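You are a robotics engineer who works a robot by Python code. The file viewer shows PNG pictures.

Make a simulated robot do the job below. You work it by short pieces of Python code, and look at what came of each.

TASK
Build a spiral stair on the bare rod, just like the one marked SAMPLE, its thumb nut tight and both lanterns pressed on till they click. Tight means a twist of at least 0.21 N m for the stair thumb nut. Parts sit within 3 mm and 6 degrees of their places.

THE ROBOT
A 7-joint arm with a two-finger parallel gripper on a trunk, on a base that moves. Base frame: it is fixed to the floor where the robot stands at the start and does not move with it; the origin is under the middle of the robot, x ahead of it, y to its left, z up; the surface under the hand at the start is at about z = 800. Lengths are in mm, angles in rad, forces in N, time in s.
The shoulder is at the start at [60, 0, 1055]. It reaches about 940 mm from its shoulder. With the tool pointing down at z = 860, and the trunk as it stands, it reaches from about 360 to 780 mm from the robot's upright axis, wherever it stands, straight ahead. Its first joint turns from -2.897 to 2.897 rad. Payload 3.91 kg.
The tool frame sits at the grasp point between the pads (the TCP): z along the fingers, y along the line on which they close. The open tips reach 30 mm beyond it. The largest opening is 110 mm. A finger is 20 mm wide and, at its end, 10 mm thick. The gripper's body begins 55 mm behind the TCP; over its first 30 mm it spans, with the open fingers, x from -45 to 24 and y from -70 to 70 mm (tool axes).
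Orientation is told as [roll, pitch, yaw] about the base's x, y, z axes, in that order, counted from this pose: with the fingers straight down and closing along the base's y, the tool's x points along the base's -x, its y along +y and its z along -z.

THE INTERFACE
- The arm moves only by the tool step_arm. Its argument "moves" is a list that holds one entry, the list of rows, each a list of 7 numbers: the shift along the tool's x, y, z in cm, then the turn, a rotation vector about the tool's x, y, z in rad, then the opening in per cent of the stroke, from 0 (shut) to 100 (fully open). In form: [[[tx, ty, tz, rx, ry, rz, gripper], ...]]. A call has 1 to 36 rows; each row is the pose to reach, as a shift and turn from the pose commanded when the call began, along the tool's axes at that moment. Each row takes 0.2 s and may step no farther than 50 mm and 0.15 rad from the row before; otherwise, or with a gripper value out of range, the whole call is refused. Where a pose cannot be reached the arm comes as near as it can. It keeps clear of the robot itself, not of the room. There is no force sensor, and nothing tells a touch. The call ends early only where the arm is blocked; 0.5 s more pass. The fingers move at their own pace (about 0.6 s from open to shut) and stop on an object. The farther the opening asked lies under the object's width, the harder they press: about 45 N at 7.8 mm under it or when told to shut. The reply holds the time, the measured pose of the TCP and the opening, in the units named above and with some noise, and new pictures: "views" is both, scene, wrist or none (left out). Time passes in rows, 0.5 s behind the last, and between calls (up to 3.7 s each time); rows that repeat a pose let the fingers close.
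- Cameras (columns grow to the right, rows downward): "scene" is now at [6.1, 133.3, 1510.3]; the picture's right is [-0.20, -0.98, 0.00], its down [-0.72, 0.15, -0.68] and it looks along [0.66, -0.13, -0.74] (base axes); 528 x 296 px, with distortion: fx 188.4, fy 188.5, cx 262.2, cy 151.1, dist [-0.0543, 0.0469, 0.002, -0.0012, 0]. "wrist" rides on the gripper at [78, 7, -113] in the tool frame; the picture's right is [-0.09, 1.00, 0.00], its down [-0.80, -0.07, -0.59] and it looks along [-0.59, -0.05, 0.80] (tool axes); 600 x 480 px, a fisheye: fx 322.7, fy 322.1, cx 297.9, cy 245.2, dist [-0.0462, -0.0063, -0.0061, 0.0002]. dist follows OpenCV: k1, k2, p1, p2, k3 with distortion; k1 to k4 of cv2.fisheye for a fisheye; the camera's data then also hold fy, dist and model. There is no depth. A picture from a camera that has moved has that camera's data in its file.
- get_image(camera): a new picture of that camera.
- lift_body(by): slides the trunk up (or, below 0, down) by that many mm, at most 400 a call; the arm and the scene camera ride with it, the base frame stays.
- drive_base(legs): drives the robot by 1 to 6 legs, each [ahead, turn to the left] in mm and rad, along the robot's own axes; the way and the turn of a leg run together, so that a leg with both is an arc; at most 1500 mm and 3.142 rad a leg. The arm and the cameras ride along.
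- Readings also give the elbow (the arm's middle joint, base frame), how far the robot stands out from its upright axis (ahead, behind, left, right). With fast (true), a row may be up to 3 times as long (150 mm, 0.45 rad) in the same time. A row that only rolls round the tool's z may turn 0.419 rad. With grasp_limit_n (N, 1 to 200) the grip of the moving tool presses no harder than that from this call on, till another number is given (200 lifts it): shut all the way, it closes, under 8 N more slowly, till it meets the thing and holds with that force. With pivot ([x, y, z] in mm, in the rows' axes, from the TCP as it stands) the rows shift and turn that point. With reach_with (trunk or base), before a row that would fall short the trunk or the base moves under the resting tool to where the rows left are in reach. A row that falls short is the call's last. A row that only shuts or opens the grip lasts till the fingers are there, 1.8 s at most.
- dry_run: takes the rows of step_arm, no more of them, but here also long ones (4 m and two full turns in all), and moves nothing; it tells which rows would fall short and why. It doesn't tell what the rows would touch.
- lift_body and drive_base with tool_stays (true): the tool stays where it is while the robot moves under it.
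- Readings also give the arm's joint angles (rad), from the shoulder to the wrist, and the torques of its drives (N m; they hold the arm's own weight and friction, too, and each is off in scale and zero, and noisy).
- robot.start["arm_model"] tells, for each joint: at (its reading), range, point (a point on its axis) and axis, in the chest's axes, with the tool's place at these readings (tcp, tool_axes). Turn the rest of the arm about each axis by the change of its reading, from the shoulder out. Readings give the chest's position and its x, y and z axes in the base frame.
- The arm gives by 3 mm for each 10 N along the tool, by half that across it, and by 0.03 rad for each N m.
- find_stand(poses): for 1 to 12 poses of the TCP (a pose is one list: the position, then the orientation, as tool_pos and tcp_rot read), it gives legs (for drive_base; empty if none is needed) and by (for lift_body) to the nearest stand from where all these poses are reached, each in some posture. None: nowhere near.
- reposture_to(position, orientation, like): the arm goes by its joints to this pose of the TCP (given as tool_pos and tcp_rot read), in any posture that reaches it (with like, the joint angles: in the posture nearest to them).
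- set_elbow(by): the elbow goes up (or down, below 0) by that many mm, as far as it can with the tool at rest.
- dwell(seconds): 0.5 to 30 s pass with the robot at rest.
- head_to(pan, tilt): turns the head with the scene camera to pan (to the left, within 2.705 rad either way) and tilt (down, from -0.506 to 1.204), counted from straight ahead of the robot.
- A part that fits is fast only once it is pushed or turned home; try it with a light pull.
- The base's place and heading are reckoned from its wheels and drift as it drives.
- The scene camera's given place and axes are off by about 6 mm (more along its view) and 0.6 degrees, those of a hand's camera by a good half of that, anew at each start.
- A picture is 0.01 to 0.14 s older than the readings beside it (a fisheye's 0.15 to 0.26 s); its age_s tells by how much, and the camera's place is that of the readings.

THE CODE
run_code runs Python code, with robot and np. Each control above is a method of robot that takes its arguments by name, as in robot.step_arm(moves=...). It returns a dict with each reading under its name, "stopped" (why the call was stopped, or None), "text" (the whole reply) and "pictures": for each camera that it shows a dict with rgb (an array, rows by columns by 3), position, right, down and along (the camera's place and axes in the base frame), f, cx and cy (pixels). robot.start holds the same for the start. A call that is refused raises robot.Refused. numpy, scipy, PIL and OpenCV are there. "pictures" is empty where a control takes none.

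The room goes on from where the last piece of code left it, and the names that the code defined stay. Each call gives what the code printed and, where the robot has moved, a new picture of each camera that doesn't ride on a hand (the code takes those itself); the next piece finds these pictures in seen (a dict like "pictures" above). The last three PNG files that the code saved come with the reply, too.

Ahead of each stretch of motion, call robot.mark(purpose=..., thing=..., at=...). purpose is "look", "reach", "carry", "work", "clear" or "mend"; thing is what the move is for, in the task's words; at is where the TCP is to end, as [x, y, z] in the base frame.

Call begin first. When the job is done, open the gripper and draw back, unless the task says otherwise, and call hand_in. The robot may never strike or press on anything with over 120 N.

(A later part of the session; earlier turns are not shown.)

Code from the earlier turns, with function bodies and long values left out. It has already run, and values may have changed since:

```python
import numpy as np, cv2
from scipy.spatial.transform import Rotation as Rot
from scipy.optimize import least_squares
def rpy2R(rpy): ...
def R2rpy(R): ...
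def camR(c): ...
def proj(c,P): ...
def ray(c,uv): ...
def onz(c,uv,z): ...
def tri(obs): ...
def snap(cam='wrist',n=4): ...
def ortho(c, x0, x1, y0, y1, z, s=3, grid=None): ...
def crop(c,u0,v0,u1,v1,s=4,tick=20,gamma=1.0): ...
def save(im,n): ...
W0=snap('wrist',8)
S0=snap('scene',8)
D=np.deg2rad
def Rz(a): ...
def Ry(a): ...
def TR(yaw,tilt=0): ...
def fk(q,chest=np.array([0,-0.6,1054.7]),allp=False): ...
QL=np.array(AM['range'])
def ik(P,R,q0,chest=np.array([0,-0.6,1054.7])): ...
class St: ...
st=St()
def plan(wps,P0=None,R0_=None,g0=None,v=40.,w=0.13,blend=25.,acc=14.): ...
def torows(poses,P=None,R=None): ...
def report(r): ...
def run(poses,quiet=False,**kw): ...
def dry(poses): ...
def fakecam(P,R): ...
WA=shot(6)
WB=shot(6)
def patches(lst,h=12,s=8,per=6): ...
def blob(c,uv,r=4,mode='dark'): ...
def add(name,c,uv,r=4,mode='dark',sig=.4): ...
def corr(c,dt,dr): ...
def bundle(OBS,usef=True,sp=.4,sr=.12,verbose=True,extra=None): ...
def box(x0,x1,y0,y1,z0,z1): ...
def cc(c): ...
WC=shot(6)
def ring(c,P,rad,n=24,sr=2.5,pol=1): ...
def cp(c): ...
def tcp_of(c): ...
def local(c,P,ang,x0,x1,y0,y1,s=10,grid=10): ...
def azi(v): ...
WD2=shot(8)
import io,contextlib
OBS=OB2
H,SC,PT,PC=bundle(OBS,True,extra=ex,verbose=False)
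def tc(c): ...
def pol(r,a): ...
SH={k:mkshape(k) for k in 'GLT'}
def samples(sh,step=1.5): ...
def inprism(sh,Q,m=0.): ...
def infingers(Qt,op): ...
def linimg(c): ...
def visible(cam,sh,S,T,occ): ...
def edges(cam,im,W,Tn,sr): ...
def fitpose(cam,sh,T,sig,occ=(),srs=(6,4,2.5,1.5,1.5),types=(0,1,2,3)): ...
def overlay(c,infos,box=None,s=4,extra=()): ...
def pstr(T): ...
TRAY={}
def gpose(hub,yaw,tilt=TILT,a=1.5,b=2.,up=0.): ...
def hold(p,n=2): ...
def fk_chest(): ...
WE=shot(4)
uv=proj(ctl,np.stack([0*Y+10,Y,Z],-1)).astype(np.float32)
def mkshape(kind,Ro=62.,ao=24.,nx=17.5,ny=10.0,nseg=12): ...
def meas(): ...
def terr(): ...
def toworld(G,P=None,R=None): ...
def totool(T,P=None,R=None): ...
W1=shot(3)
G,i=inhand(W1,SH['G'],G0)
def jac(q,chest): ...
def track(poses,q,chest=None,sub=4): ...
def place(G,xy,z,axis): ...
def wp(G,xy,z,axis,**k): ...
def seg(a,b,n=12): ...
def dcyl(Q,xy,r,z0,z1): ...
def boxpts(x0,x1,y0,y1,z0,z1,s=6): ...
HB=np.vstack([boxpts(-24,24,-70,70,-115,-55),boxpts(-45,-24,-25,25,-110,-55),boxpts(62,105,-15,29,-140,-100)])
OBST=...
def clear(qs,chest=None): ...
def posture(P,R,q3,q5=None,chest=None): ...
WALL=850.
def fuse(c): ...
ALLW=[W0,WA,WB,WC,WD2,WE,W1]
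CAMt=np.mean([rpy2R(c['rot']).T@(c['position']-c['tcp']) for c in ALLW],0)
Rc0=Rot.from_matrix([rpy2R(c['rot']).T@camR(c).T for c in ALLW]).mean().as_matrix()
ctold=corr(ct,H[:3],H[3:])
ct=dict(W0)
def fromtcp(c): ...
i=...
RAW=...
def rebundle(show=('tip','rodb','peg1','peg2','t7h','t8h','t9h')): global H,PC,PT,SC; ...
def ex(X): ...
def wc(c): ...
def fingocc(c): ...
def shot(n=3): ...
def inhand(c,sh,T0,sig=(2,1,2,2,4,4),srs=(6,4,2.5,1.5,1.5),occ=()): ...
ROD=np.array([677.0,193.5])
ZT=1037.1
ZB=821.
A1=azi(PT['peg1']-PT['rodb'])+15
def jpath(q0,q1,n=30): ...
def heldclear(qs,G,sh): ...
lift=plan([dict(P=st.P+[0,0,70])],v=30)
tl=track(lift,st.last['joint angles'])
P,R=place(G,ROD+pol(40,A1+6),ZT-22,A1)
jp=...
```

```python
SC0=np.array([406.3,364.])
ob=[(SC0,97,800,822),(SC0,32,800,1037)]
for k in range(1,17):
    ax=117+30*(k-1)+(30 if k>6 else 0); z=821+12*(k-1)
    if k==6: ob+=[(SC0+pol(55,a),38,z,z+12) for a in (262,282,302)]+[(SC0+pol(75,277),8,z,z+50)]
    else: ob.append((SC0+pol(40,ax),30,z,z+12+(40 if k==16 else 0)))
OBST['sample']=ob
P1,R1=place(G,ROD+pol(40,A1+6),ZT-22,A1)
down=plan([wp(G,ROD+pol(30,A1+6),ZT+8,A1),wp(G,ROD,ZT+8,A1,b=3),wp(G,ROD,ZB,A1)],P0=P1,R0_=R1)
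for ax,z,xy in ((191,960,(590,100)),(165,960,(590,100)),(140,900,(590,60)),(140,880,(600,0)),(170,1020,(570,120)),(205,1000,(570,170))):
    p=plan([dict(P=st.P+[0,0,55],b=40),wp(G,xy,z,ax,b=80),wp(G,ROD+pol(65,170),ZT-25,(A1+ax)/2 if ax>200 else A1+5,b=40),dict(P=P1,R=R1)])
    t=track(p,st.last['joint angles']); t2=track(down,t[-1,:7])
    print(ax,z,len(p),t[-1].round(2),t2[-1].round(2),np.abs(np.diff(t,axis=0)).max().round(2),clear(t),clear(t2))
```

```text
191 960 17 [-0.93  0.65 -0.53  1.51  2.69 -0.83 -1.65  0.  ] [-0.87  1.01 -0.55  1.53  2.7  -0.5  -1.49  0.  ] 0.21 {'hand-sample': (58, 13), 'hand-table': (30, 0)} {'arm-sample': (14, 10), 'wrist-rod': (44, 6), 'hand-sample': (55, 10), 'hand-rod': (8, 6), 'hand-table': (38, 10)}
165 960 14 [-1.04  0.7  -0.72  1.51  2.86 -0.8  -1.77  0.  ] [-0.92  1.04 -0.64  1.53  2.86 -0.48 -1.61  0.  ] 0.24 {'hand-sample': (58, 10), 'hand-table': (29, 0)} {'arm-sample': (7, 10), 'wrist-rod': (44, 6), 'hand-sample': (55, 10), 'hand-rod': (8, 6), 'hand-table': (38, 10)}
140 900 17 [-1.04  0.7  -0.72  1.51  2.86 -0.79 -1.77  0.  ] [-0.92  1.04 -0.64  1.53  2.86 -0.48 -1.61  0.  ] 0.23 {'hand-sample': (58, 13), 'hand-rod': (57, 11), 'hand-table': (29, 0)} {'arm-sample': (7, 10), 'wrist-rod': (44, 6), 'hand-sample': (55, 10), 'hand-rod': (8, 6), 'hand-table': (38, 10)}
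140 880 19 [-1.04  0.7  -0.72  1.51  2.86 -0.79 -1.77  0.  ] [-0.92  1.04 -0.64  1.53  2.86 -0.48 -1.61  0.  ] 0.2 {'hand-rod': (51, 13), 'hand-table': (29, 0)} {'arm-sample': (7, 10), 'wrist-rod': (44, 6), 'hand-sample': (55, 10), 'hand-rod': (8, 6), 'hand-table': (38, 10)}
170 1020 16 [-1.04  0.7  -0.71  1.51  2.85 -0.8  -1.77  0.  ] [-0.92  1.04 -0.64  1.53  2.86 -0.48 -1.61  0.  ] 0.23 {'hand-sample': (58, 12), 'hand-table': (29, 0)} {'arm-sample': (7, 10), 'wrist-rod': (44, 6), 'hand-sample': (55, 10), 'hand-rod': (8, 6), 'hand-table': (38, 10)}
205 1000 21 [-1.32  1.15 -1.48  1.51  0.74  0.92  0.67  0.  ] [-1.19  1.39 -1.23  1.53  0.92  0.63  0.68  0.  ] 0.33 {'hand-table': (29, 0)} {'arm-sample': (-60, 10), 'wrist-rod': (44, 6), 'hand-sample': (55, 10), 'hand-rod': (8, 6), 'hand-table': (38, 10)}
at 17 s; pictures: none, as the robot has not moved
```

```python
def heldclear(qs,G,sh):
    V=np.vstack([np.c_[sh['poly'],np.full(len(sh['poly']),z)] for z in (0,12)])@G[1].T+G[0]
    V=np.vstack([V,boxpts(-10,10,-33,33,-55,30)]); out=[]
    for q in qs:
        P,R=fk(q[:7],fk_chest()); W=V@R.T+P; out.append([*(P+R@G[0]),np.rad2deg(np.arccos(min(1,(R@G[1])[2,2]))),dcyl(W,*OBST['rod'][0]).min(),W[:,2].min()])
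    return np.array(out)
for up,xy,z in (([0,0,70],(605,205),1015),([-20,30,110],(615,210),1015),([-20,30,110],(605,205),1015)):
    lift=plan([dict(P=st.P+[0,0,40],b=30),dict(P=st.P+up)],v=35); tl=track(lift,st.last['joint angles'])
    P,R=place(G,xy,z,A1); q=posture(P,R,.45,2)[0]; jp=jpath(tl[-1,:7],q,40); hc=heldclear(jp,G,SH['G'])
    t=track(plan([wp(G,ROD+pol(25,160),ZT+8,A1),wp(G,ROD,ZT+8,A1,b=3),wp(G,ROD,ZB,A1)],P0=P,R0_=R),q)
    print(q.round(2),t[-1].round(2),clear(jp),clear(t),hc.min(0).round(),hc.max(0).round(),proj(corr(fakecam(P,R),H[:3],H[3:]),np.array([[*ROD,ZT],[*ROD,ZB]])).round())
```

```text
[-0.27  0.53  0.45  1.68  2.06 -1.08 -1.22] [-0.32  0.95  0.29  1.53  1.81 -0.89 -1.    0.  ] {'hand-sample': (54, 39), 'hand-rod': (25, 27)} {'wrist-rod': (44, 7), 'hand-sample': (55, 10), 'hand-rod': (8, 6), 'hand-table': (38, 10)} [581. -74. 873.   0.  16. 873.] [ 645.  205. 1015.    8.  244. 1015.] [[357. 249.]
 [324.  33.]]
[-0.27  0.56  0.45  1.64  2.06 -1.1  -1.23] [-0.31  0.95  0.3   1.53  1.81 -0.89 -1.    0.  ] {'hand-rod': (29, 26)} {'wrist-rod': (44, 7), 'hand-sample': (55, 10), 'hand-rod': (8, 6), 'hand-table': (38, 10)} [561. -44. 913.   0.   9. 912.] [ 644.  210. 1015.    7.  225. 1015.] [[342. 248.]
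 [313.  30.]]
[-0.27  0.53  0.45  1.68  2.06 -1.08 -1.22] [-0.32  0.95  0.29  1.53  1.81 -0.89 -1.    0.  ] {'hand-sample': (54, 39), 'hand-rod': (36, 27)} {'wrist-rod': (44, 7), 'hand-sample': (55, 10), 'hand-rod': (8, 6), 'hand-table': (38, 10)} [561. -44. 913.   0.  19. 912.] [ 635.  205. 1015.    7.  225. 1015.] [[357. 249.]
 [324.  33.]]
at 17 s; pictures: none, as the robot has not moved
```

```python
def repost(P,R,q):
    r=robot.reposture_to(position=[float(x) for x in P],orientation=[float(x) for x in R2rpy(R)],like=[float(x) for x in q]); st.last=r; st.P=np.array(P,float); st.R=R.copy(); report(r)
    if r['stopped']: raise RuntimeError(r['text'])
    return r
def settle(s=.5): st.last=robot.dwell(seconds=s)
lift=plan([dict(P=st.P+[0,0,40],b=30),dict(P=st.P+[-10,20,100])],v=35); tl=track(lift,st.last['joint angles'])
P,R=place(G,(588,172),1020,A1); q=posture(P,R,.45,2)[0]; jp=jpath(tl[-1,:7],q,40); hc=heldclear(jp,G,SH['G']); print(q.round(2),clear(jp),hc.min(0).round())
assert hc[:,4].min()>25
robot.mark(purpose='carry',thing='first grey tread',at=place(G,ROD,ZB,A1)[0].tolist())
run(lift); repost(P,R,q); settle()
W2=shot(4)
G,i=inhand(W2,SH['G'],G); print('tool',G[0].round(2),'world',pstr(toworld(G)),i['x'].round(2),i['sd'].round(2),i['mad'],i['inl'])
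uv=proj(wc(W2),np.array([[*ROD,ZT],[*ROD,ZB],PT['peg1'],PT['peg2']])); print(uv.round(1))
save(overlay(W2,[i],box=(150,0,480,300),s=3,extra=uv),'a.png'); save(patches([(W2,u) for u in uv],h=16,s=10,per=4),'b.png')
```

```text
[-0.21  0.45  0.45  1.8   2.06 -1.02 -1.22] {'hand-sample': (59, 39), 'hand-rod': (51, 28)} [571. -54. 904.   0.  46. 904.]
t 19.0 pos [560.1 -57.4 934.9] err [-0.4 -0.2 -0.6] rot err [-0.05 -0.13 -0.01] open 30.5 stopped None
   q [-0.052, 0.447, -0.347, 2.243, 1.925, 0.494, -2.311] tau [-0.11, -9.92, -1.98, -4.51, 0.28, 0.86, -0.09] chest [-0.0, -0.5, 1054.7]
Traceback (most recent call last):
  File "code33", line 11, in <module>
    run(lift); repost(P,R,q); settle()
               ~~~~~~^^^^^^^
  File "code33", line 3, in repost
    r=robot.reposture_to(position=[float(x) for x in P],orientation=[float(x) for x in R2rpy(R)],like=[float(x) for x in q]); st.last=r; st.P=np.array(P,float); st.R=R.copy(); report(r)
Refused: it found no way there; nothing moved
at 19 s; pictures: scene
```

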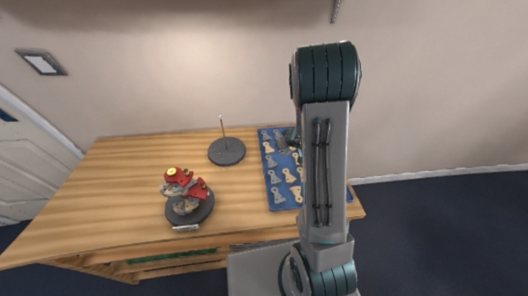

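```python
print(R2rpy(R),P)
print(robot.dry_run(moves=[torows([(P,R,0.)])])['text'])
P2,R2=place(G,(600,60),1030,A1)
for q3 in (.2,.45):
    q2=posture(P2,R2,q3,2)[0]; jp=jpath(st.last['joint angles'],q2,30); hc=heldclear(jp,G,SH['G'])
    t=track(plan([dict(P=P,R=R),wp(G,ROD+pol(25,160),ZT+8,A1),wp(G,ROD,ZT+8,A1,b=3),wp(G,ROD,ZB,A1)],P0=P2,R0_=R2),q2)
    print(q2.round(2),t[-1].round(2),clear(jp),clear(t),hc.min(0).round())
```

```text
[ 0.00777372 -0.69840779 -0.68194082] [ 579.07348412  178.87842859 1050.28613837]
every row is in reach
[-0.17  0.32  0.2   1.92  2.12 -0.78 -1.4 ] [-0.42  0.93  0.13  1.53  1.93 -0.8  -1.04  0.  ] {} {'arm-sample': (57, 13), 'wrist-rod': (44, 10), 'hand-sample': (55, 13), 'hand-rod': (8, 9), 'hand-table': (38, 13)} [570. -55. 904.   0. 116. 904.]
[ 0.04  0.35  0.45  1.92  2.04 -0.85 -1.35] [-0.29  0.96  0.34  1.53  1.78 -0.92 -0.99  0.  ] {} {'wrist-rod': (44, 10), 'hand-sample': (55, 13), 'hand-rod': (8, 9), 'hand-table': (38, 13)} [570. -55. 904.   0. 116. 904.]
at 19 s; pictures: scene
```

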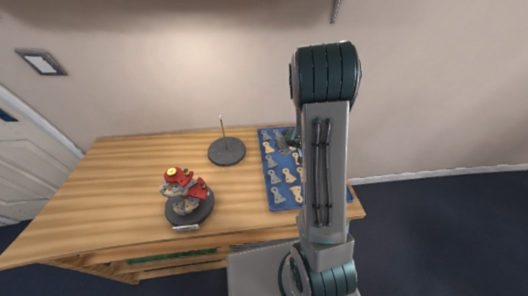

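```python
q2=posture(P2,R2,.4,2)[0]
repost(P2,R2,q2)
p=hold(plan([dict(P=P,R=R)],v=35)); t=track(p,st.last['joint angles']); print(t[-1].round(2),clear(t))
assert np.abs(np.array(st.last['joint angles'])-q2).max()<.35
run(p)
W2=shot(4)
G,i=inhand(W2,SH['G'],G); print('tool',G[0].round(2),'world',pstr(toworld(G)),i['x'].round(2),i['sd'].round(2),i['mad'],i['inl'])
uv=proj(wc(W2),np.array([[*ROD,ZT],[*ROD,ZB],PT['peg1'],PT['peg2']])); print(uv.round(1))
save(overlay(W2,[i],box=(150,0,480,300),s=3,extra=uv),'a.png'); save(patches([(W2,u) for u in uv],h=16,s=10,per=4),'b.png')
```

```text
Traceback (most recent call last):
  File "code35", line 3, in <module>
    repost(P2,R2,q2)
    ~~~~~~^^^^^^^^^^
  File "code33", line 3, in repost
    r=robot.reposture_to(position=[float(x) for x in P],orientation=[float(x) for x in R2rpy(R)],like=[float(x) for x in q]); st.last=r; st.P=np.array(P,float); st.R=R.copy(); report(r)
Refused: it found no way there; nothing moved
at 19 s; pictures: scene
```

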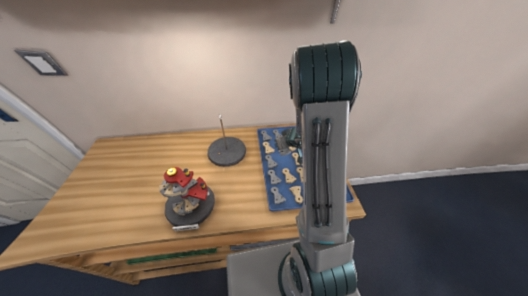

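```python
p=plan([wp(G,(582,70),985,180,b=70),dict(P=P,R=R)]); t=track(p,st.last['joint angles']); print(len(p),t[-1].round(2),clear(t),heldclear(t,G,SH['G']).min(0).round())
run(p)
print(st.last['elbow'])
for q3 in (-.3,-.15,0,.15): print(q3,fk(posture(P,R,q3,2)[0],fk_chest(),True)[2][3].round(1))
```

```text
13 [-0.94  0.46 -0.49  1.8   2.49 -0.76 -1.5   0.  ] {'hand-sample': (59, 12)} [572. -48. 909.   0.  52. 909.]
t 22.0 pos [ 577.5  181.1 1050. ] err [-1.6  2.2 -0.3] rot err [0.23 0.06 0.12] open 30.5 stopped None
   q [-1.019, 0.476, -0.593, 1.799, 2.562, -0.735, -1.552] tau [0.02, -11.36, -3.69, -5.87, -0.44, 0.21, -0.11] chest [0.1, -0.6, 1054.6]
[182.1, 162.6, 1377.1]
-0.3 [ 201.9  128.5 1384.8]
-0.15 [ 210.6  113.8 1386.4]
0 [ 219.4   99.6 1386.9]
0.15 [ 228.4   85.5 1386.4]
at 22 s; pictures: scene
```

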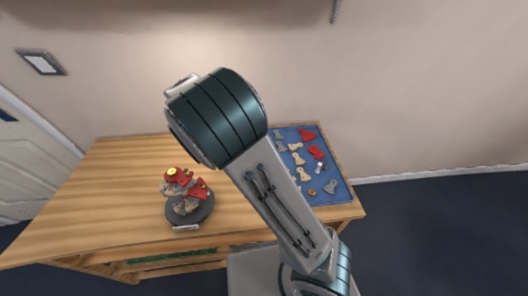

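```python
r=robot.set_elbow(by=12); st.last=r; print(r['text']); settle(); report(st.last)
W2=shot(4)
G,i=inhand(W2,SH['G'],G); print('tool',G[0].round(2),'world',pstr(toworld(G)),i['x'].round(2),i['sd'].round(2),i['mad'],i['inl'])
uv=proj(wc(W2),np.array([[*ROD,ZT],[*ROD,ZB],PT['peg1'],PT['peg2']])); print(uv.round(1))
save(overlay(W2,[i],box=(150,0,480,300),s=3,extra=uv),'a.png'); save(patches([(W2,u) for u in uv],h=16,s=10,per=4),'b.png')
t=track(plan([wp(G,ROD+pol(25,160),ZT+8,A1),wp(G,ROD,ZT+8,A1,b=3),wp(G,ROD,ZB,A1)]),st.last['joint angles']); print(t[-1].round(2),clear(t))
```

```text
t: 23.1
tool_pos: [577.6, 181.3, 1050.1]
tcp_rot: [0.011, -0.697, -0.679]
opening: 30.5
joint angles: [-0.81, 0.431, -0.316, 1.799, 2.395, -0.803, -1.429]
joint torques: [-0.56, -11.08, -2.94, -6.12, -0.35, -0.04, -0.08]
elbow: [201.2, 132.6, 1386.0]
trunk travel left (down, up): [-500.0, 110.0]
robot x, y, heading: [1.1, 0.5, -0.0]
stands out: [615.0, 250.0, 324.0, 258.0]
chest position: [-0.0, -0.2, 1054.4]
chest axes: [[1.0, 0.0, 0.0], [0.0, 1.0, -0.0004], [0.0, 0.0004, 1.0]]
head pan, tilt: [-0.201, 0.826]
t 23.6 pos [ 577.6  181.  1049.9] err [-1.5  2.1 -0.4] rot err [ 0.16 -0.03  0.29] open 30.5 stopped None
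   q [-0.81, 0.431, -0.318, 1.799, 2.395, -0.803, -1.429] tau [-0.15, -11.32, -2.52, -6.06, -0.37, 0.0, -0.07] chest [0.1, -0.4, 1054.4]
tool [10.59  0.05 30.51] world P [ 586.77  174.1  1019.71] axis 135.91 up [-0.09 -0.14] [-0.24 -0.03  0.11 -0.03  0.06  0.12] [0.12 0.08 0.06 0.12 0.07 0.1 ] 0.2 0.86
[[409.8 237. ]
 [358.4  26.7]
 [379.   -3.2]
 [338.5  74.8]]
[-0.75  0.96 -0.36  1.52  2.42 -0.56 -1.29  0.  ] {'arm-sample': (29, 10), 'wrist-rod': (44, 7), 'hand-sample': (55, 10), 'hand-rod': (8, 6), 'hand-table': (38, 10)}
at 24 s; pictures: scene, a.png, b.png
```

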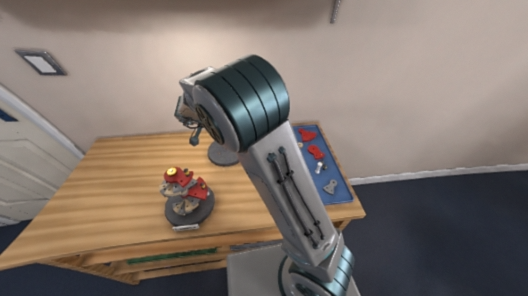

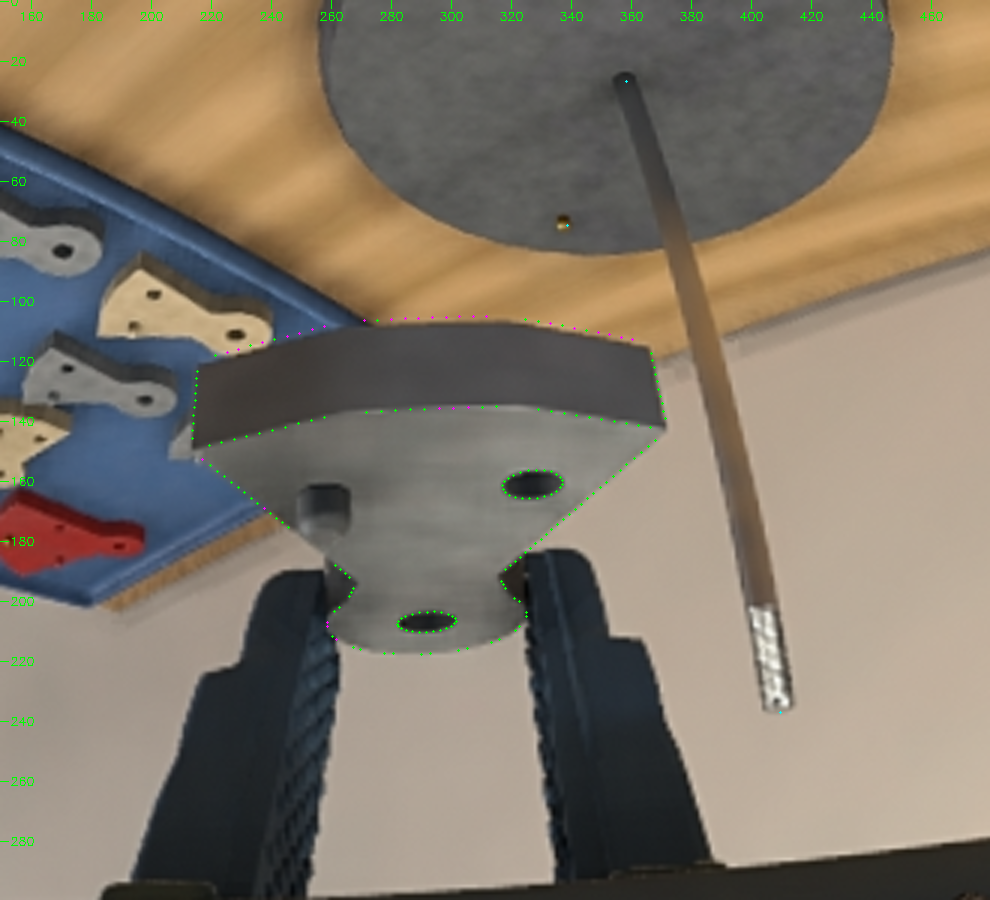

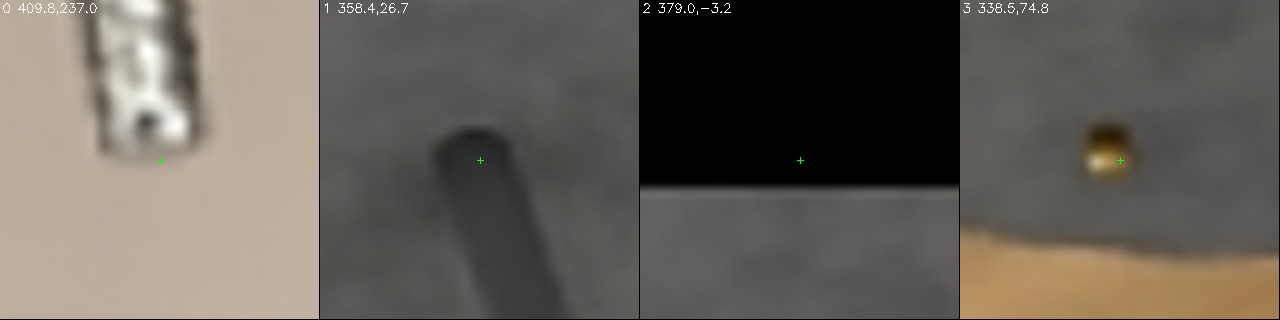

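```python
def fitrod(c,z0,z1,xy=None,occ=(),cam=None,rad=3.8,sr=(4,2.5,1.5)):
    cam=wc(c) if cam is None else cam; xy=np.array(ROD if xy is None else xy,float); im=linimg(c)
    d=xy-cam['position'][:2]; d/=np.linalg.norm(d); n=np.array([-d[1],d[0]]); zs=np.arange(z0,z1,1.); x=np.array([0,rad,0.])
    def pts(x): return np.vstack([np.c_[xy+(x[0]+s*x[1]+x[2]*(zs-ZT)/1000)[:,None]*n,zs] for s in (-1,1)])
    W=pts(x); uv=proj(cam,W); v=(uv[:,1]>3)&(uv[:,1]<285)
    dd=cam['position']-W; L=np.linalg.norm(dd,axis=1); Q=W[:,None]+dd[:,None]*np.linspace(.005,.95,250)[None,:,None]
    for f in occ:
        b=f(Q).any(1); v&=~(np.convolve(b,np.ones(7),'same')>0)
    if v.sum()<10: return None
    for s in sr:
        e,nn,wt=edges(cam,im,pts(x),np.tile([0,0,1.],(len(W),1)),s); wt=wt*v
        r=least_squares(lambda x:np.r_[((proj(cam,pts(x))-e)*nn).sum(1)*wt/.4,(x[1]-rad)/.1,x[2]/.15],x,loss='soft_l1'); x=r.x
    res=((proj(cam,pts(x))-e)*nn).sum(1); ok=wt>.3
    return dict(off=x[0],rad=x[1],lean=x[2],n=n,d=d,xy=xy+x[0]*n,uv=proj(cam,pts(x))[v],ok=(ok&(np.abs(res)<.7))[v],mad=np.median(np.abs(res[ok])),cnt=(int(ok[:len(zs)].sum()),int(ok[len(zs):].sum())))
def fuse(c):
    Pc,Rc=tcp_of(c); Rr=rpy2R(c['rot']); w=[.45,.45,.1] if c.get('free',True) else [.5,.5,0]
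    return (w[0]*c['tcp']+w[1]*Pc+w[2]*c['cmd'][0],Rot.from_matrix([Rr,Rc]).mean().as_matrix())
print('cam-cmd',(tcp_of(W2)[0]-W2['cmd'][0]).round(2))
RAW+=[('tip',W2,np.array([408.6,235.6]),.4),('rodb',W2,np.array([357.7,26.6]),.5),('peg2',W2,np.array([337.4,73.9]),.4)]
for t in ('t10','t11'):
    cam=wc(W2); T,i=fitpose(cam,SH['G'],TRAY[t],[3,3,1,.1,.1,1],srs=(4,3,2,1.5,1.5),types=(0,3)); print(t,pstr(T),i['mad'],i['inl'])
    RAW.append((t+'h',W2,proj(cam,T[0]+T[1]@[0,0,12]),.3)); RAW.append((t+'p',W2,proj(cam,T[0]+T[1]@np.r_[pol(46,-15),12]),.3))
rebundle()
for c in (WA,WC,W2):
    for z0,z1 in ((840,930),(930,1010),(1016,1034)):
        f=fitrod(c,z0,z1); print(z0,round(f['off'],2),round(f['rad'],2),f['n'].round(2),round(f['mad'],2),f['cnt'])
ZBOT=.7
_samples=samples
def samples(sh,step=1.5):
    S=_samples(sh,step); S[S[:,9]==1,2]=ZBOT; return S
for ZBOT in (.5,.7,.9,1.1):
    Gx,i=inhand(W2,SH['G'],G); m=(i['S'][:,9]==1)&(i['wt']>.3); print(ZBOT,Gx[0].round(2),i['mad'],i['inl'],np.median(((i['uv']-i['e'])*i['nn']).sum(1)[m]).round(2))
```

```text
cam-cmd [-0.59  0.08 -0.45]
t10 P [677.8  -12.73 804.35] axis 190.80 up [ 0.03 -0.03] 0.18 0.97
t11 P [672.73 -80.95 804.21] axis 190.80 up [ 0.01 -0.03] 0.13 1.0
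cost 34.63484814264227 n 148
hand [ 2.68 -0.51  2.29] [-0.11 -0.18  0.06] sd [0.31 0.49 0.47] [0.07 0.09 0.05] fo [ 1.42 -0.28]
[[-0.01  0.01 -0.02 -0.   -0.01 -0.01]
 [ 0.39 -0.28  0.08  0.06  0.11 -0.03]
 [ 0.03  0.43 -0.53  0.01 -0.04  0.02]
 [-0.26  0.03 -0.21  0.01 -0.15  0.  ]
 [ 0.26 -0.07  0.3  -0.04  0.07  0.06]
 [-0.31 -0.    0.17 -0.   -0.03 -0.03]
 [-0.21 -0.21 -0.43  0.04 -0.04 -0.04]
 [ 0.15  0.06  0.73 -0.01  0.01  0.01]
 [ 0.19  0.28  0.09 -0.11  0.08  0.01]]
peg1 [653.2 233.1 824. ] [0.6 0.6 0.7]
peg2 [721.5 133.7 824.2] [0.5 0.5 0.7]
rodb [676.7 193.5 822.2] [0.4 0.4 0.7]
t7h [586.2  -6.  817.2] [0.4 0.3 0.5]
t8h [581.3 -74.1 817.2] [0.5 0.3 0.5]
t9h [ 576.4 -142.4  817.3] [0.5 0.3 0.5]
tip [ 676.7  193.5 1036.8] [0.4 0.4 0.5]
840 0.08 3.97 [-0.49  0.87] 0.17 (90, 90)
930 0.23 3.93 [-0.49  0.87] 0.22 (80, 80)
1016 -0.33 3.13 [-0.49  0.87] 0.15 (18, 18)
840 -0.74 3.93 [-0.99  0.15] 0.17 (90, 90)
930 -0.45 3.92 [-0.99  0.15] 0.18 (80, 80)
1016 -0.46 3.73 [-0.99  0.15] 0.34 (18, 18)
840 -0.3 3.89 [0.36 0.93] 0.09 (90, 90)
930 -0.2 3.97 [0.36 0.93] 0.12 (80, 80)
1016 -0.04 3.75 [0.36 0.93] 0.2 (18, 18)
0.5 [10.56  0.08 30.69] 0.18 0.95 -0.25
0.7 [10.64  0.08 30.54] 0.17 0.97 -0.02
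0.9 [10.75  0.09 30.37] 0.21 0.97 0.2
1.1 [10.82  0.09 30.24] 0.27 0.95 0.49
at 24 s; pictures: none, as the robot has not moved
```

```python
ZBOT=.7; ROD=np.array([677.0,193.35]); ZT=1036.8
G,i=inhand(W2,SH['G'],G)
def partocc(T,sh,m=-.8):
    return lambda W: inprism(sh,(W-T[0])@T[1],m)
def overrod(G,sh,zlo,axis,show=True,stack=()):
    c=shot(4); G,i=inhand(c,sh,G,srs=(4,2.5,1.5,1.5)); P,R=fuse(c); T=toworld(G,P,R)
    f=fitrod(c,zlo,ZT-23,occ=[partocc(T,sh),fingocc(c)]+list(stack))
    d=np.array([*(ROD-wc(c)['position'][:2])]); d/=np.linalg.norm(d); n=np.array([-d[1],d[0]])
    rod=f['xy'] if f else ROD; e=T[0][:2]-rod
    print('in hand',G[0].round(2),i['x'].round(2),i['mad'],i['inl'],'| world',pstr(T))
    print('reading-cmd',(c['tcp']-st.P).round(2),'cam-cmd',(tcp_of(c)[0]-st.P).round(2),'| rod lateral',None if not f else (round(f['off'],2),round(f['rad'],2),round(f['mad'],2),f['cnt']),'| hub-rod: ahead %.2f left %.2f above %.2f'%(e@d,e@n,T[0][2]-ZT))
    if show: save(overlay(c,[i]+([f] if f else []),box=(150,0,450,300),s=3),'a.png')
    return G,T,rod,c,d,n
p=hold(plan([wp(G,ROD+pol(32,185),ZT+12,A1,b=20),wp(G,ROD,ZT+12,A1,b=6),wp(G,ROD,ZT+5,A1,v=8)],v=30)); t=track(p,st.last['joint angles']); print(len(p),heldclear(t,G,SH['G'])[:,4].round())
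run(p)
G,T,rod,c,d,n=overrod(G,SH['G'],830,A1)
```

```text
9 [48. 35. 22. 13. 13. 10.  6.  6.  6.]
t 25.4 pos [ 669.4  201.7 1071.5] err [ 1.4  1.3 -0.6] rot err [ 0.15 -0.02 -0.19] open 30.6 stopped None
   q [-0.66, 0.616, -0.229, 1.408, 2.505, -0.93, -1.628] tau [-0.36, -14.84, -2.41, -6.59, -0.48, 0.09, -0.1] chest [0.2, -0.4, 1054.4]
in hand [10.66  0.12 30.48] [ 0.06 -0.03  0.04  0.08 -0.   -0.02] 0.17 0.96 | world P [ 678.14  194.29 1041.56] axis 135.35 up [ 0.07 -0.07]
reading-cmd [ 1.43  1.34 -0.55] cam-cmd [ 1.2   0.51 -0.02] | rod lateral (np.float64(-0.06), np.float64(3.88), np.float64(0.2), (112, 112)) | hub-rod: ahead 0.18 left 1.53 above 4.76
at 25 s; pictures: scene, a.png
```

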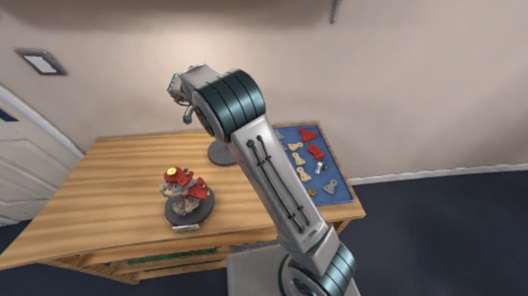

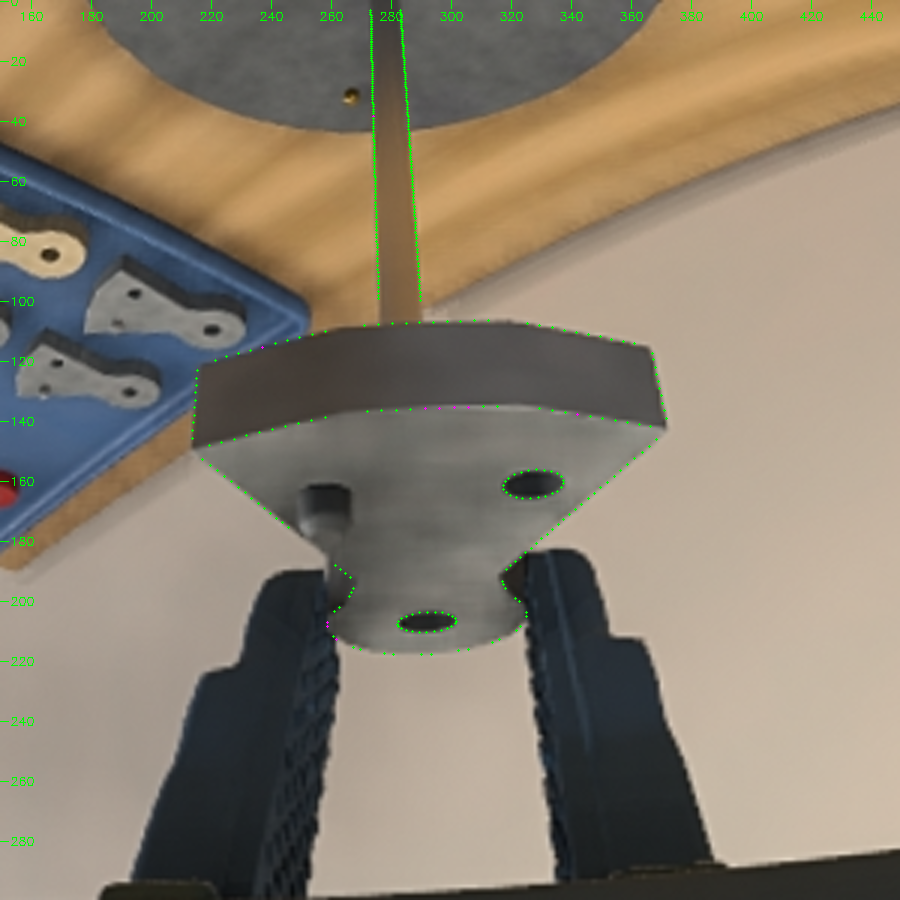

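```python
def nudge(dP,rows=2,extra=2,dR=None,about=None,g=None,**kw):
    P0,R_=st.P.copy(),st.R.copy(); out=[]
    for k in range(1,rows+1):
        f=k/rows; R=R_; P=P0+f*np.array(dP)
        if dR is not None:
            Q=Rot.from_rotvec(f*np.array(dR)).as_matrix(); R=Q@R_; P=P+(about-P0)-Q@(about-P0)
        out.append((P,R,st.g if g is None else g))
    return run(hold(out,extra),**kw)
e=T[0][:2]-rod
nudge([*(-e),-2.7])
G,T,rod,c,d,n=overrod(G,SH['G'],830,A1,False)
```

```text
t 26.3 pos [ 667.9  200.  1069.9] err [1.1 0.6 0.5] rot err [ 0.15 -0.02 -0.19] open 30.6 stopped None
   q [-0.66, 0.613, -0.23, 1.421, 2.499, -0.923, -1.623] tau [-0.03, -14.48, -2.42, -6.53, -0.42, 0.18, -0.08] chest [0.1, -0.4, 1054.4]
in hand [10.66  0.14 30.47] [ 0.01 -0.02 -0.   -0.04  0.    0.03] 0.17 0.96 | world P [ 676.23  193.07 1038.86] axis 135.36 up [ 0.02 -0.18]
reading-cmd [1.11 0.62 0.55] cam-cmd [-0.13  0.55 -1.11] | rod lateral (np.float64(-0.57), np.float64(3.91), np.float64(0.13), (113, 112)) | hub-rod: ahead -0.38 left -0.16 above 2.06
at 26 s; pictures: scene
```

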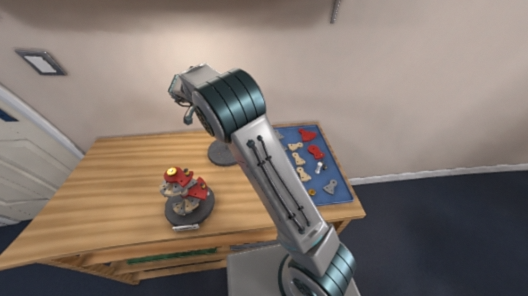

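```python
nudge([*(.19*d+.12*n),-6.2],rows=3,extra=1)
G,T,rod,c,d,n=overrod(G,SH['G'],830,A1,True)
```

```text
t 27.4 pos [ 666.2  200.4 1062.8] err [-0.8  1.1 -0.4] rot err [ 0.15 -0.02 -0.19] open 30.6 stopped None
   q [-0.66, 0.618, -0.23, 1.429, 2.494, -0.913, -1.611] tau [-0.31, -13.84, -2.59, -6.72, -0.55, 0.22, -0.04] chest [-0.0, -0.4, 1054.4]
in hand [10.64  0.14 30.5 ] [-0.03  0.   -0.01  0.01  0.02 -0.01] 0.16 0.97 | world P [ 675.73  193.74 1033.33] axis 135.38 up [-0.02 -0.13]
reading-cmd [-0.81  1.06 -0.35] cam-cmd [0.09 1.77 1.28] | rod lateral (np.float64(0.06), np.float64(3.94), np.float64(0.16), (113, 112)) | hub-rod: ahead -1.20 left -0.64 above -3.47
at 27 s; pictures: scene, a.png
```

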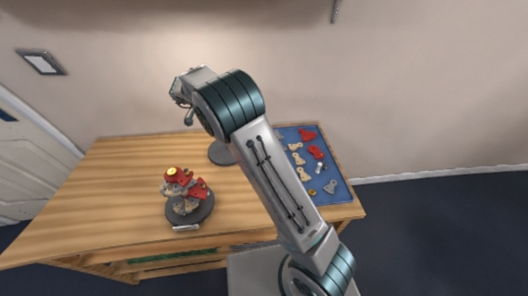

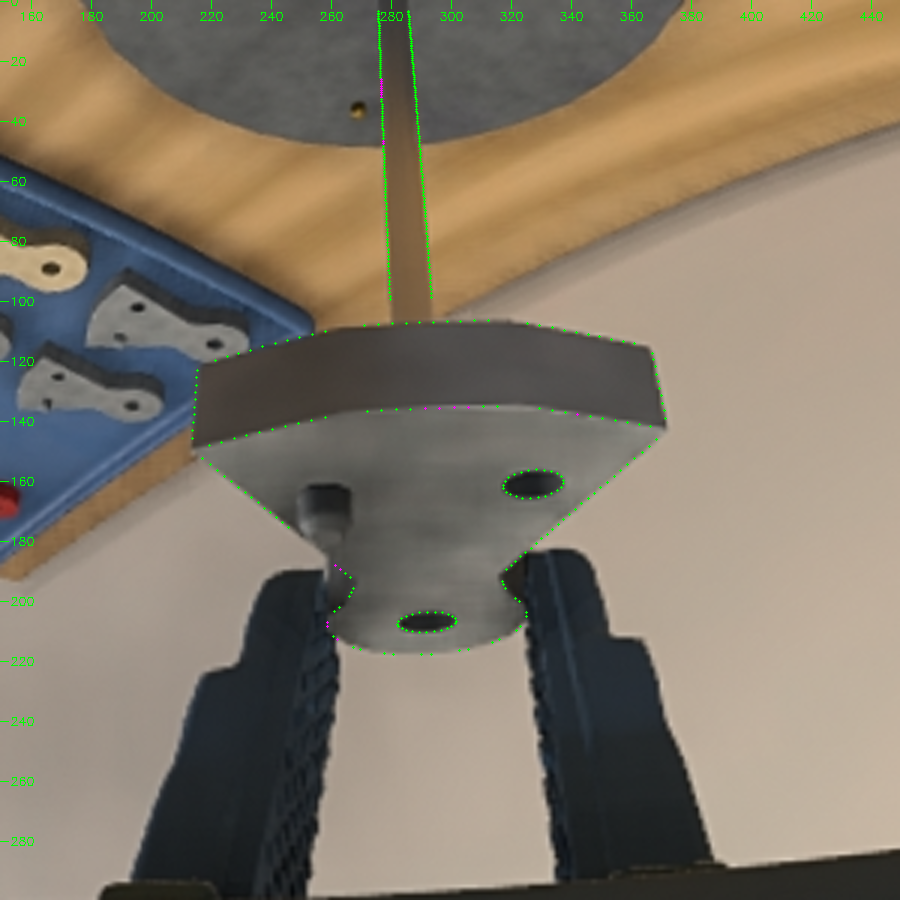

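```python
def staticmask(c):
    M=np.zeros((480,600),np.uint8); cv2.circle(M,(298,245),318,255,-1); M[285:]=0; M[:6]=0; M[:,:6]=0; M[:,-6:]=0
    cv2.fillPoly(M,[np.array([[190,95],[400,80],[400,290],[180,300]])],0); M[:,262:312]=0
    return M
def relpose(a,b,cama=None,camb=None,zs=812.,mask=None):
    ca=wc(a) if cama is None else cama; cb=wc(b) if camb is None else camb
    ga=cv2.cvtColor(a['rgb'],cv2.COLOR_RGB2GRAY); gb=cv2.cvtColor(b['rgb'],cv2.COLOR_RGB2GRAY); M=staticmask(a) if mask is None else mask
    p=cv2.goodFeaturesToTrack(cv2.GaussianBlur(ga,(0,0),1),200,.01,6,mask=M,blockSize=7)[:,0]
    W=onz(ca,p,zs); ok=(ray(ca,p)[:,2]<-.15)&(W[:,0]<850)&(W[:,0]>290)&(np.abs(W[:,1]-100)<450)&(np.hypot(*(W[:,:2]-SC0).T)>200); p=p[ok]; W=W[ok]
    p1=proj(cb,W).astype(np.float32)
    q,s,_=cv2.calcOpticalFlowPyrLK(ga,gb,p,p1.copy(),winSize=(15,15),maxLevel=1,flags=cv2.OPTFLOW_USE_INITIAL_FLOW); ok=s[:,0]>0; q=q[ok];W=W[ok]
    def cam(x):
        d=dict(cb); Q=Rot.from_rotvec(D(x[3:])).as_matrix(); d['position']=cb['position']+x[:3]; d['right'],d['down'],d['along']=camR(cb)@Q.T; return d
    r=least_squares(lambda x:np.r_[((proj(cam(x),W)-q)/.2).ravel(),x[:3]/1.,x[3:]/.03],np.zeros(6),loss='cauchy')
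    return cam(r.x),r.x,len(q),np.median(np.abs(proj(cam(r.x),W)-q))
def camtcp(cam):
    k=corr(ct,H[:3],H[3:]); R=camR(cam).T@camR(k); return cam['position']-R@k['position'],R
for a,b in ((ALLW[-3],ALLW[-2]),(ALLW[-2],ALLW[-1])):
    cam,x,nf,m=relpose(a,b); dv=camtcp(cam)[0]-fuse(a)[0]; dc=b['cmd'][0]-a['cmd'][0]
    print(nf,round(m,2),x.round(2),'moved',dv.round(2),'cmd',dc.round(2),'ahead/left',(dv[:2]@d).round(2),(dv[:2]@n).round(2),'fk',(fk(b['q'])[0]-fk(a['q'])[0]).round(2))
```

```text
81 0.05 [ 0.5   0.52  0.24 -0.09  0.03  0.02] moved [-1.42 -0.79 -2.37] cmd [-1.18 -0.98 -2.7 ] ahead/left -0.51 -1.54 fk [-1.42 -2.25 -2.36]
81 0.07 [ 0.18 -0.87 -0.78 -0.    0.03  0.  ] moved [-0.38 -0.16 -6.36] cmd [ 0.22 -0.04 -6.2 ] ahead/left -0.18 -0.38 fk [-0.05 -0.27 -5.47]
at 27 s; pictures: none, as the robot has not moved
```

```python
dz=ZB+29-(ZT-4)
p=hold(plan([dict(P=st.P+np.r_[.5*d+.45*n,-16],v=12,b=5),dict(P=st.P+np.r_[.5*d+.45*n,dz])],v=24,acc=8)); t=track(p,st.last['joint angles']); print(len(p),clear(t))
run(p)
c=shot(4); G,i=inhand(c,SH['G'],G,srs=(4,2.5,1.5,1.5)); T=toworld(G,*fuse(c)); print(G[0].round(2),i['x'].round(2),pstr(T))
f=fitrod(c,T[0][2]+14,T[0][2]+90,occ=[partocc(T,SH['G']),fingocc(c)]); print(f['off'],f['cnt'],T[0][:2]-f['xy'])
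uv=proj(wc(c),np.array([PT['peg1']])); print(uv)
save(overlay(c,[i,f],box=(150,0,450,300),s=4,extra=uv),'a.png')
```

```text
13 {'arm-sample': (45, 12), 'wrist-rod': (44, 12), 'hand-rod': (8, 12)}
t 30.1 pos [667.4 201.1 881.3] err [-0.3  1.8  0.9] rot err [ 0.15 -0.02 -0.19] open 30.6 stopped None
   q [-0.716, 0.894, -0.309, 1.532, 2.388, -0.616, -1.311] tau [0.69, -15.62, -4.78, -5.35, -0.32, -0.2, -0.14] chest [-0.3, 0.8, 1054.3]
[10.02 -0.14 29.98] [-0.17  0.27  0.8   0.97  0.41  0.37] P [676.56 193.35 851.59] axis 135.76 up [0.35 0.88]
-0.22226862669566902 (26, 23) [-0.28539648  0.15810841]
[[316.35943559  81.01030287]]
at 30 s; pictures: scene, a.png
```

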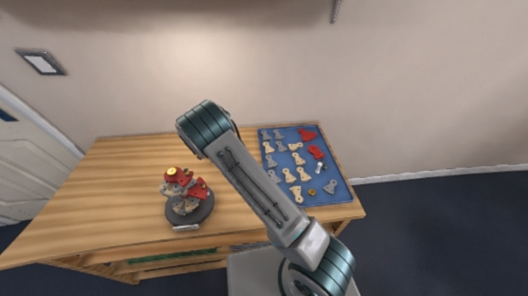

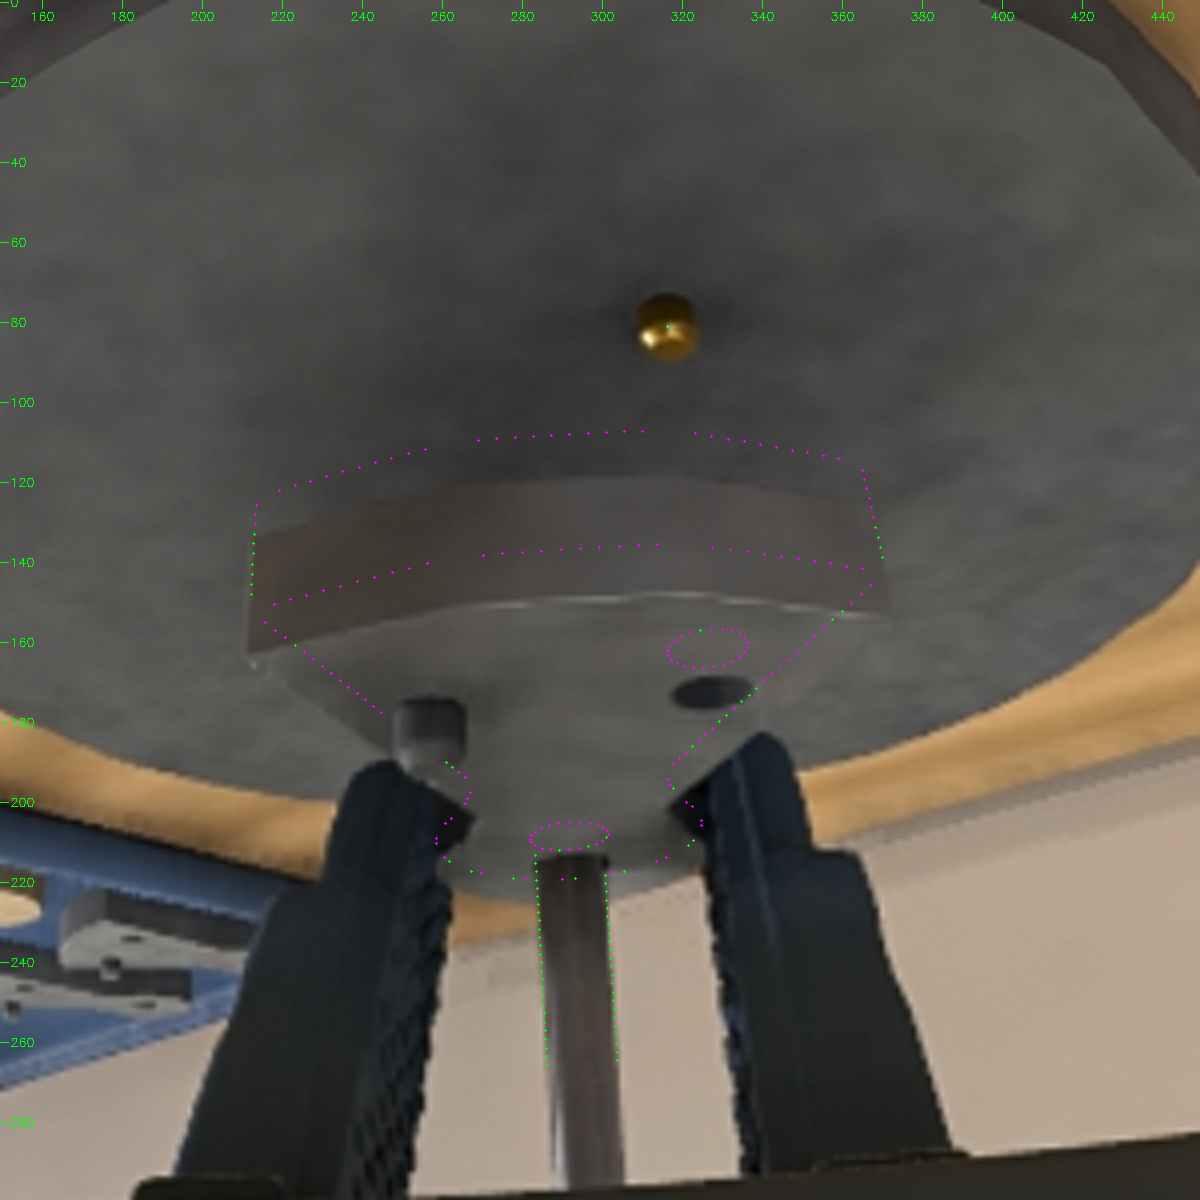

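```python
def edges(cam,im,W,Tn,sr):
    uv=proj(cam,W); t=proj(cam,W+.05*Tn)-uv; nn=np.c_[t[:,1],-t[:,0]]; nn/=np.linalg.norm(nn,axis=1,keepdims=True)+1e-12; tt=np.c_[-nn[:,1],nn[:,0]]
    s=np.arange(-sr-1.5,sr+1.51,.25); pr=0
    for k in (-2,-1,0,1,2):
        q=(uv[:,None]+nn[:,None]*s[None,:,None]+k*.7*tt[:,None]).astype(np.float32); pr=pr+cv2.remap(im,q[...,0],q[...,1],cv2.INTER_CUBIC)/5
    g=np.linalg.norm(np.gradient(pr,axis=1),axis=2)*4
    ge=g/(np.clip(pr.mean(2),0,None)+.05)**.4
    pk=(ge>=np.roll(ge,1,1))&(ge>=np.roll(ge,-1,1))&(np.abs(s)<=sr)
    scv=np.where(pk,np.minimum(ge,.25)*np.exp(-.5*(s/(.6*sr))**2),0); i=scv.argmax(1); ar=np.arange(len(i)); gm=g[ar,i]
    w=np.clip(g-.55*gm[:,None],0,None)*(np.abs(s[None]-s[i][:,None])<=1.3); off=(w*s).sum(1)/(w.sum(1)+1e-9)
    wt=np.clip((ge[ar,i]-.008)/.03,0,1)*(scv[ar,i]>0)
    return uv+nn*off[:,None],nn,wt
def escore(cam,im,S,T):
    W=S[:,:3]@T[1].T+T[0]; e,nn,wt=edges(cam,im,W,S[:,3:6]@T[1].T,1.5); return wt.mean()
def inhand2(c,sh,G0,occ=(),dzs=(-2,-1,0,1,2,3,4,5,6),pits=(-6,-4,-2,0,2,4,6),sig=(2,1,2,2,4,4)):
    cam=tc(c); im=linimg(c); S=samples(sh); S=S[visible(cam,sh,S,G0,[lambda W:infingers(W,c['open']+1.5)])]; cand=[]
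    for dz in dzs:
        for pt in pits:
            Gk=(G0[0]+G0[1]@[0,0,dz],G0[1]@Ry(D(pt))); cand.append((escore(cam,im,S,Gk),dz,pt,Gk))
    cand.sort(key=lambda k:-k[0]); best=None
    for k in cand[:3]:
        Gk,i=inhand(c,sh,k[3],sig=sig,srs=(4,2.5,1.5,1.5),occ=occ); sc_=i['ok'].sum()
        if best is None or sc_>best[0]: best=(sc_,Gk,i)
    Gk,i=best[1:]; i['x']=np.r_[G0[1].T@(Gk[0]-G0[0]),np.rad2deg(Rot.from_matrix(G0[1].T@Gk[1]).as_rotvec())]
    return Gk,i
rodocc=lambda W:(np.hypot(W[...,0]-ROD[0],W[...,1]-ROD[1])<4.3)&(W[...,2]<ZT)
Gold=inhand(ALLW[-2],SH['G'],G)[0]; c=ALLW[-1]
G,i=inhand2(c,SH['G'],Gold); T=toworld(G,*fuse(c)); print(G[0].round(2),i['x'].round(2),i['sd'].round(2),i['mad'],i['inl'],pstr(T))
save(overlay(c,[i],box=(190,60,400,260),s=5),'a.png')
print((tcp_of(c)[0]-st.P).round(2))
```

```text
[ 7.7   0.05 27.25] [-0.19  0.09  4.38  0.39 -0.31  0.5 ] [0.13 0.09 0.06 0.12 0.07 0.11] 0.19 0.91 P [676.7  193.45 855.17] axis 135.87 up [ 0.46 -0.02]
[0.05 0.95 0.55]
at 30 s; pictures: a.png
```

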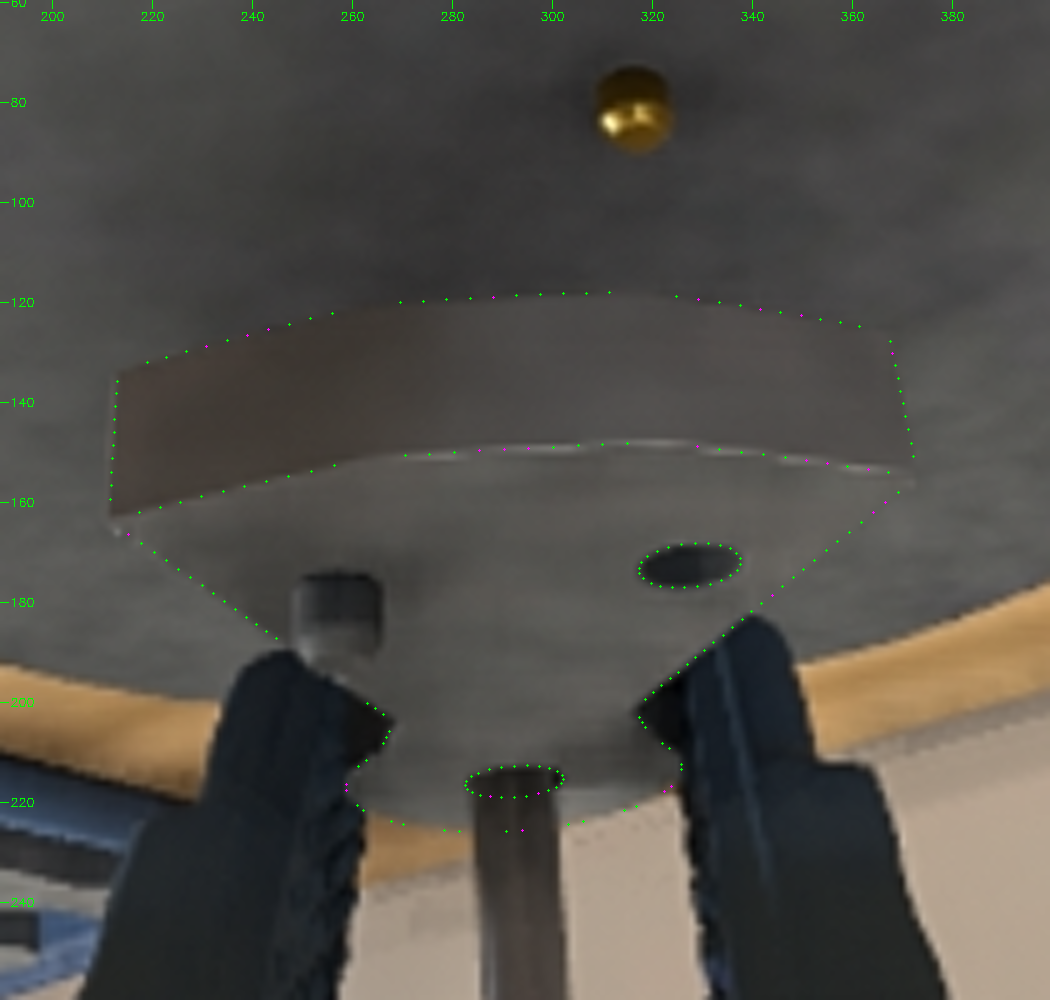

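```python
pg=onz(wc(c),np.array([316.3,81.0]),ZB+3); hl=T[0]+T[1]@np.r_[pol(46,-15),0]; print(pg.round(2),hl.round(2),azi(pg[:2]-T[0][:2]),azi(hl[:2]-T[0][:2]),np.linalg.norm(pg[:2]-T[0][:2]))
P,R=fuse(c); corner=P+R@[10,0,30]; print('corner z',corner[2])
# base height from the plate's rim
def fitcircle(cam,xy,z,rad,occ=(),srs=(6,3,2,1.5),sig=(3,3,3,1)):
    im=linimg(cam); a=np.arange(0,360,2.); E=np.c_[np.cos(D(a)),np.sin(D(a)),0*a]; Tn=np.c_[-E[:,1],E[:,0],0*a]; x0=np.r_[xy,z,rad]; x=x0.copy()
    for sr in srs:
        W=x[:3]+x[3]*E; uv=proj(cam,W); v=(uv[:,1]>4)&(uv[:,1]<285)&(uv[:,0]>4)&(uv[:,0]<595)&(np.hypot(uv[:,0]-298,uv[:,1]-245)<320)
        Q=W[:,None]+(cam['position']-W)[:,None]*np.linspace(.01,.95,250)[None,:,None]
        for f in occ: v&=~f(Q).any(1)
        e,nn,wt=edges(cam,im,W,Tn,sr); wt=wt*v
        r=least_squares(lambda x:np.r_[((proj(cam,x[:3]+x[3]*E)-e)*nn).sum(1)*wt/.5,(x-x0)/sig],x,loss='soft_l1'); x=r.x
    uv=proj(cam,x[:3]+x[3]*E); res=((uv-e)*nn).sum(1)
    return x,dict(uv=uv[v],ok=((wt>.3)&(np.abs(res)<.7))[v],mad=np.median(np.abs(res[wt>.3])))
for k in (WA,WC,W2,c):
    x,ii=fitcircle(wc(k),ROD,ZB,93,[fingocc(k)]+([partocc(T,SH['G'])] if k is c else []),sig=(.5,.5,3,5)); print(x.round(2),ii['mad'],len(ii['ok']))
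```

```text
[653.17 233.16 824.  ] [653.09 232.93 855.38] 120.65154300563573 120.8742778168329 46.1570654641878
corner z 851.5907753152884
[676.87 193.63 821.9   95.16] 0.1623360612057318 180
[677.9  193.24 820.33  95.74] 0.20139047141082322 144
[676.85 193.16 819.21  96.19] 0.14180114983857162 114
[676.79 193.13 821.91  96.03] 0.26917770060682183 125
at 30 s; pictures: none, as the robot has not moved
```

```python
ZB=821.3
p=plan([dict(P=st.P+[0,0,-22],v=16,b=2),dict(P=st.P+[0,0,-29.9],v=5)],acc=8)
run(hold(p,1))
c=shot(3); Gs,i=inhand2(c,SH['G'],G); T=toworld(Gs,*fuse(c)); print(Gs[0].round(2),i['x'].round(2),i['mad'],i['inl'],pstr(T))
save(overlay(c,[i],box=(150,40,450,280),s=3),'a.png')
assert abs(i['x'][2])<1 and abs(i['x'][4])<1.5
robot.mark(purpose='clear',thing='first grey tread',at=(st.P-50*st.R[:,2]).tolist())
p=[(st.P,st.R,40.)]+hold(plan([dict(P=st.P-50*st.R[:,2])],g0=40.,v=25),1)
run(p)
c=shot(4); T,i=fitpose(wc(c),SH['G'],(np.r_[ROD,ZB],Rz(D(135.7))),[1,1,2,1,1,2],[fingocc(c),rodocc]); print(pstr(T),i['sd'].round(2),i['mad'],i['inl'])
save(overlay(c,[i],box=(150,0,450,280),s=4),'b.png')
```

```text
t 31.4 pos [667.4 201.7 851.5] err [-0.3  2.4  1. ] rot err [ 0.01 -0.13  0.  ] open 30.6 stopped None
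   q [-0.737, 0.956, -0.34, 1.524, 2.396, -0.574, -1.278] tau [-0.49, -14.88, -4.16, -5.22, -0.23, 0.27, -0.07] chest [-0.5, 0.1, 1055.4]
[ 7.71  0.06 27.23] [ 0.02 -0.01  0.01  0.2  -0.06  0.05] 0.22 0.92 P [676.29 193.84 825.75] axis 135.96 up [0.65 0.15]
t 33.1 pos [642.2 220.2 887.3] err [-0.4  0.8 -1.5] rot err [-0.06 -0.22 -0.11] open 44.6 stopped None
   q [-0.78, 0.86, -0.321, 1.585, 2.389, -0.637, -1.267] tau [-0.41, -15.27, -4.47, -5.03, -0.32, -0.18, -0.03] chest [-0.4, 0.2, 1055.4]
P [673.99 193.34 821.83] axis 135.62 up [-0.05  0.29] [0.21 0.1  0.12 0.17 0.11 0.12] 0.14 0.94
at 33 s; pictures: scene, a.png, b.png
```

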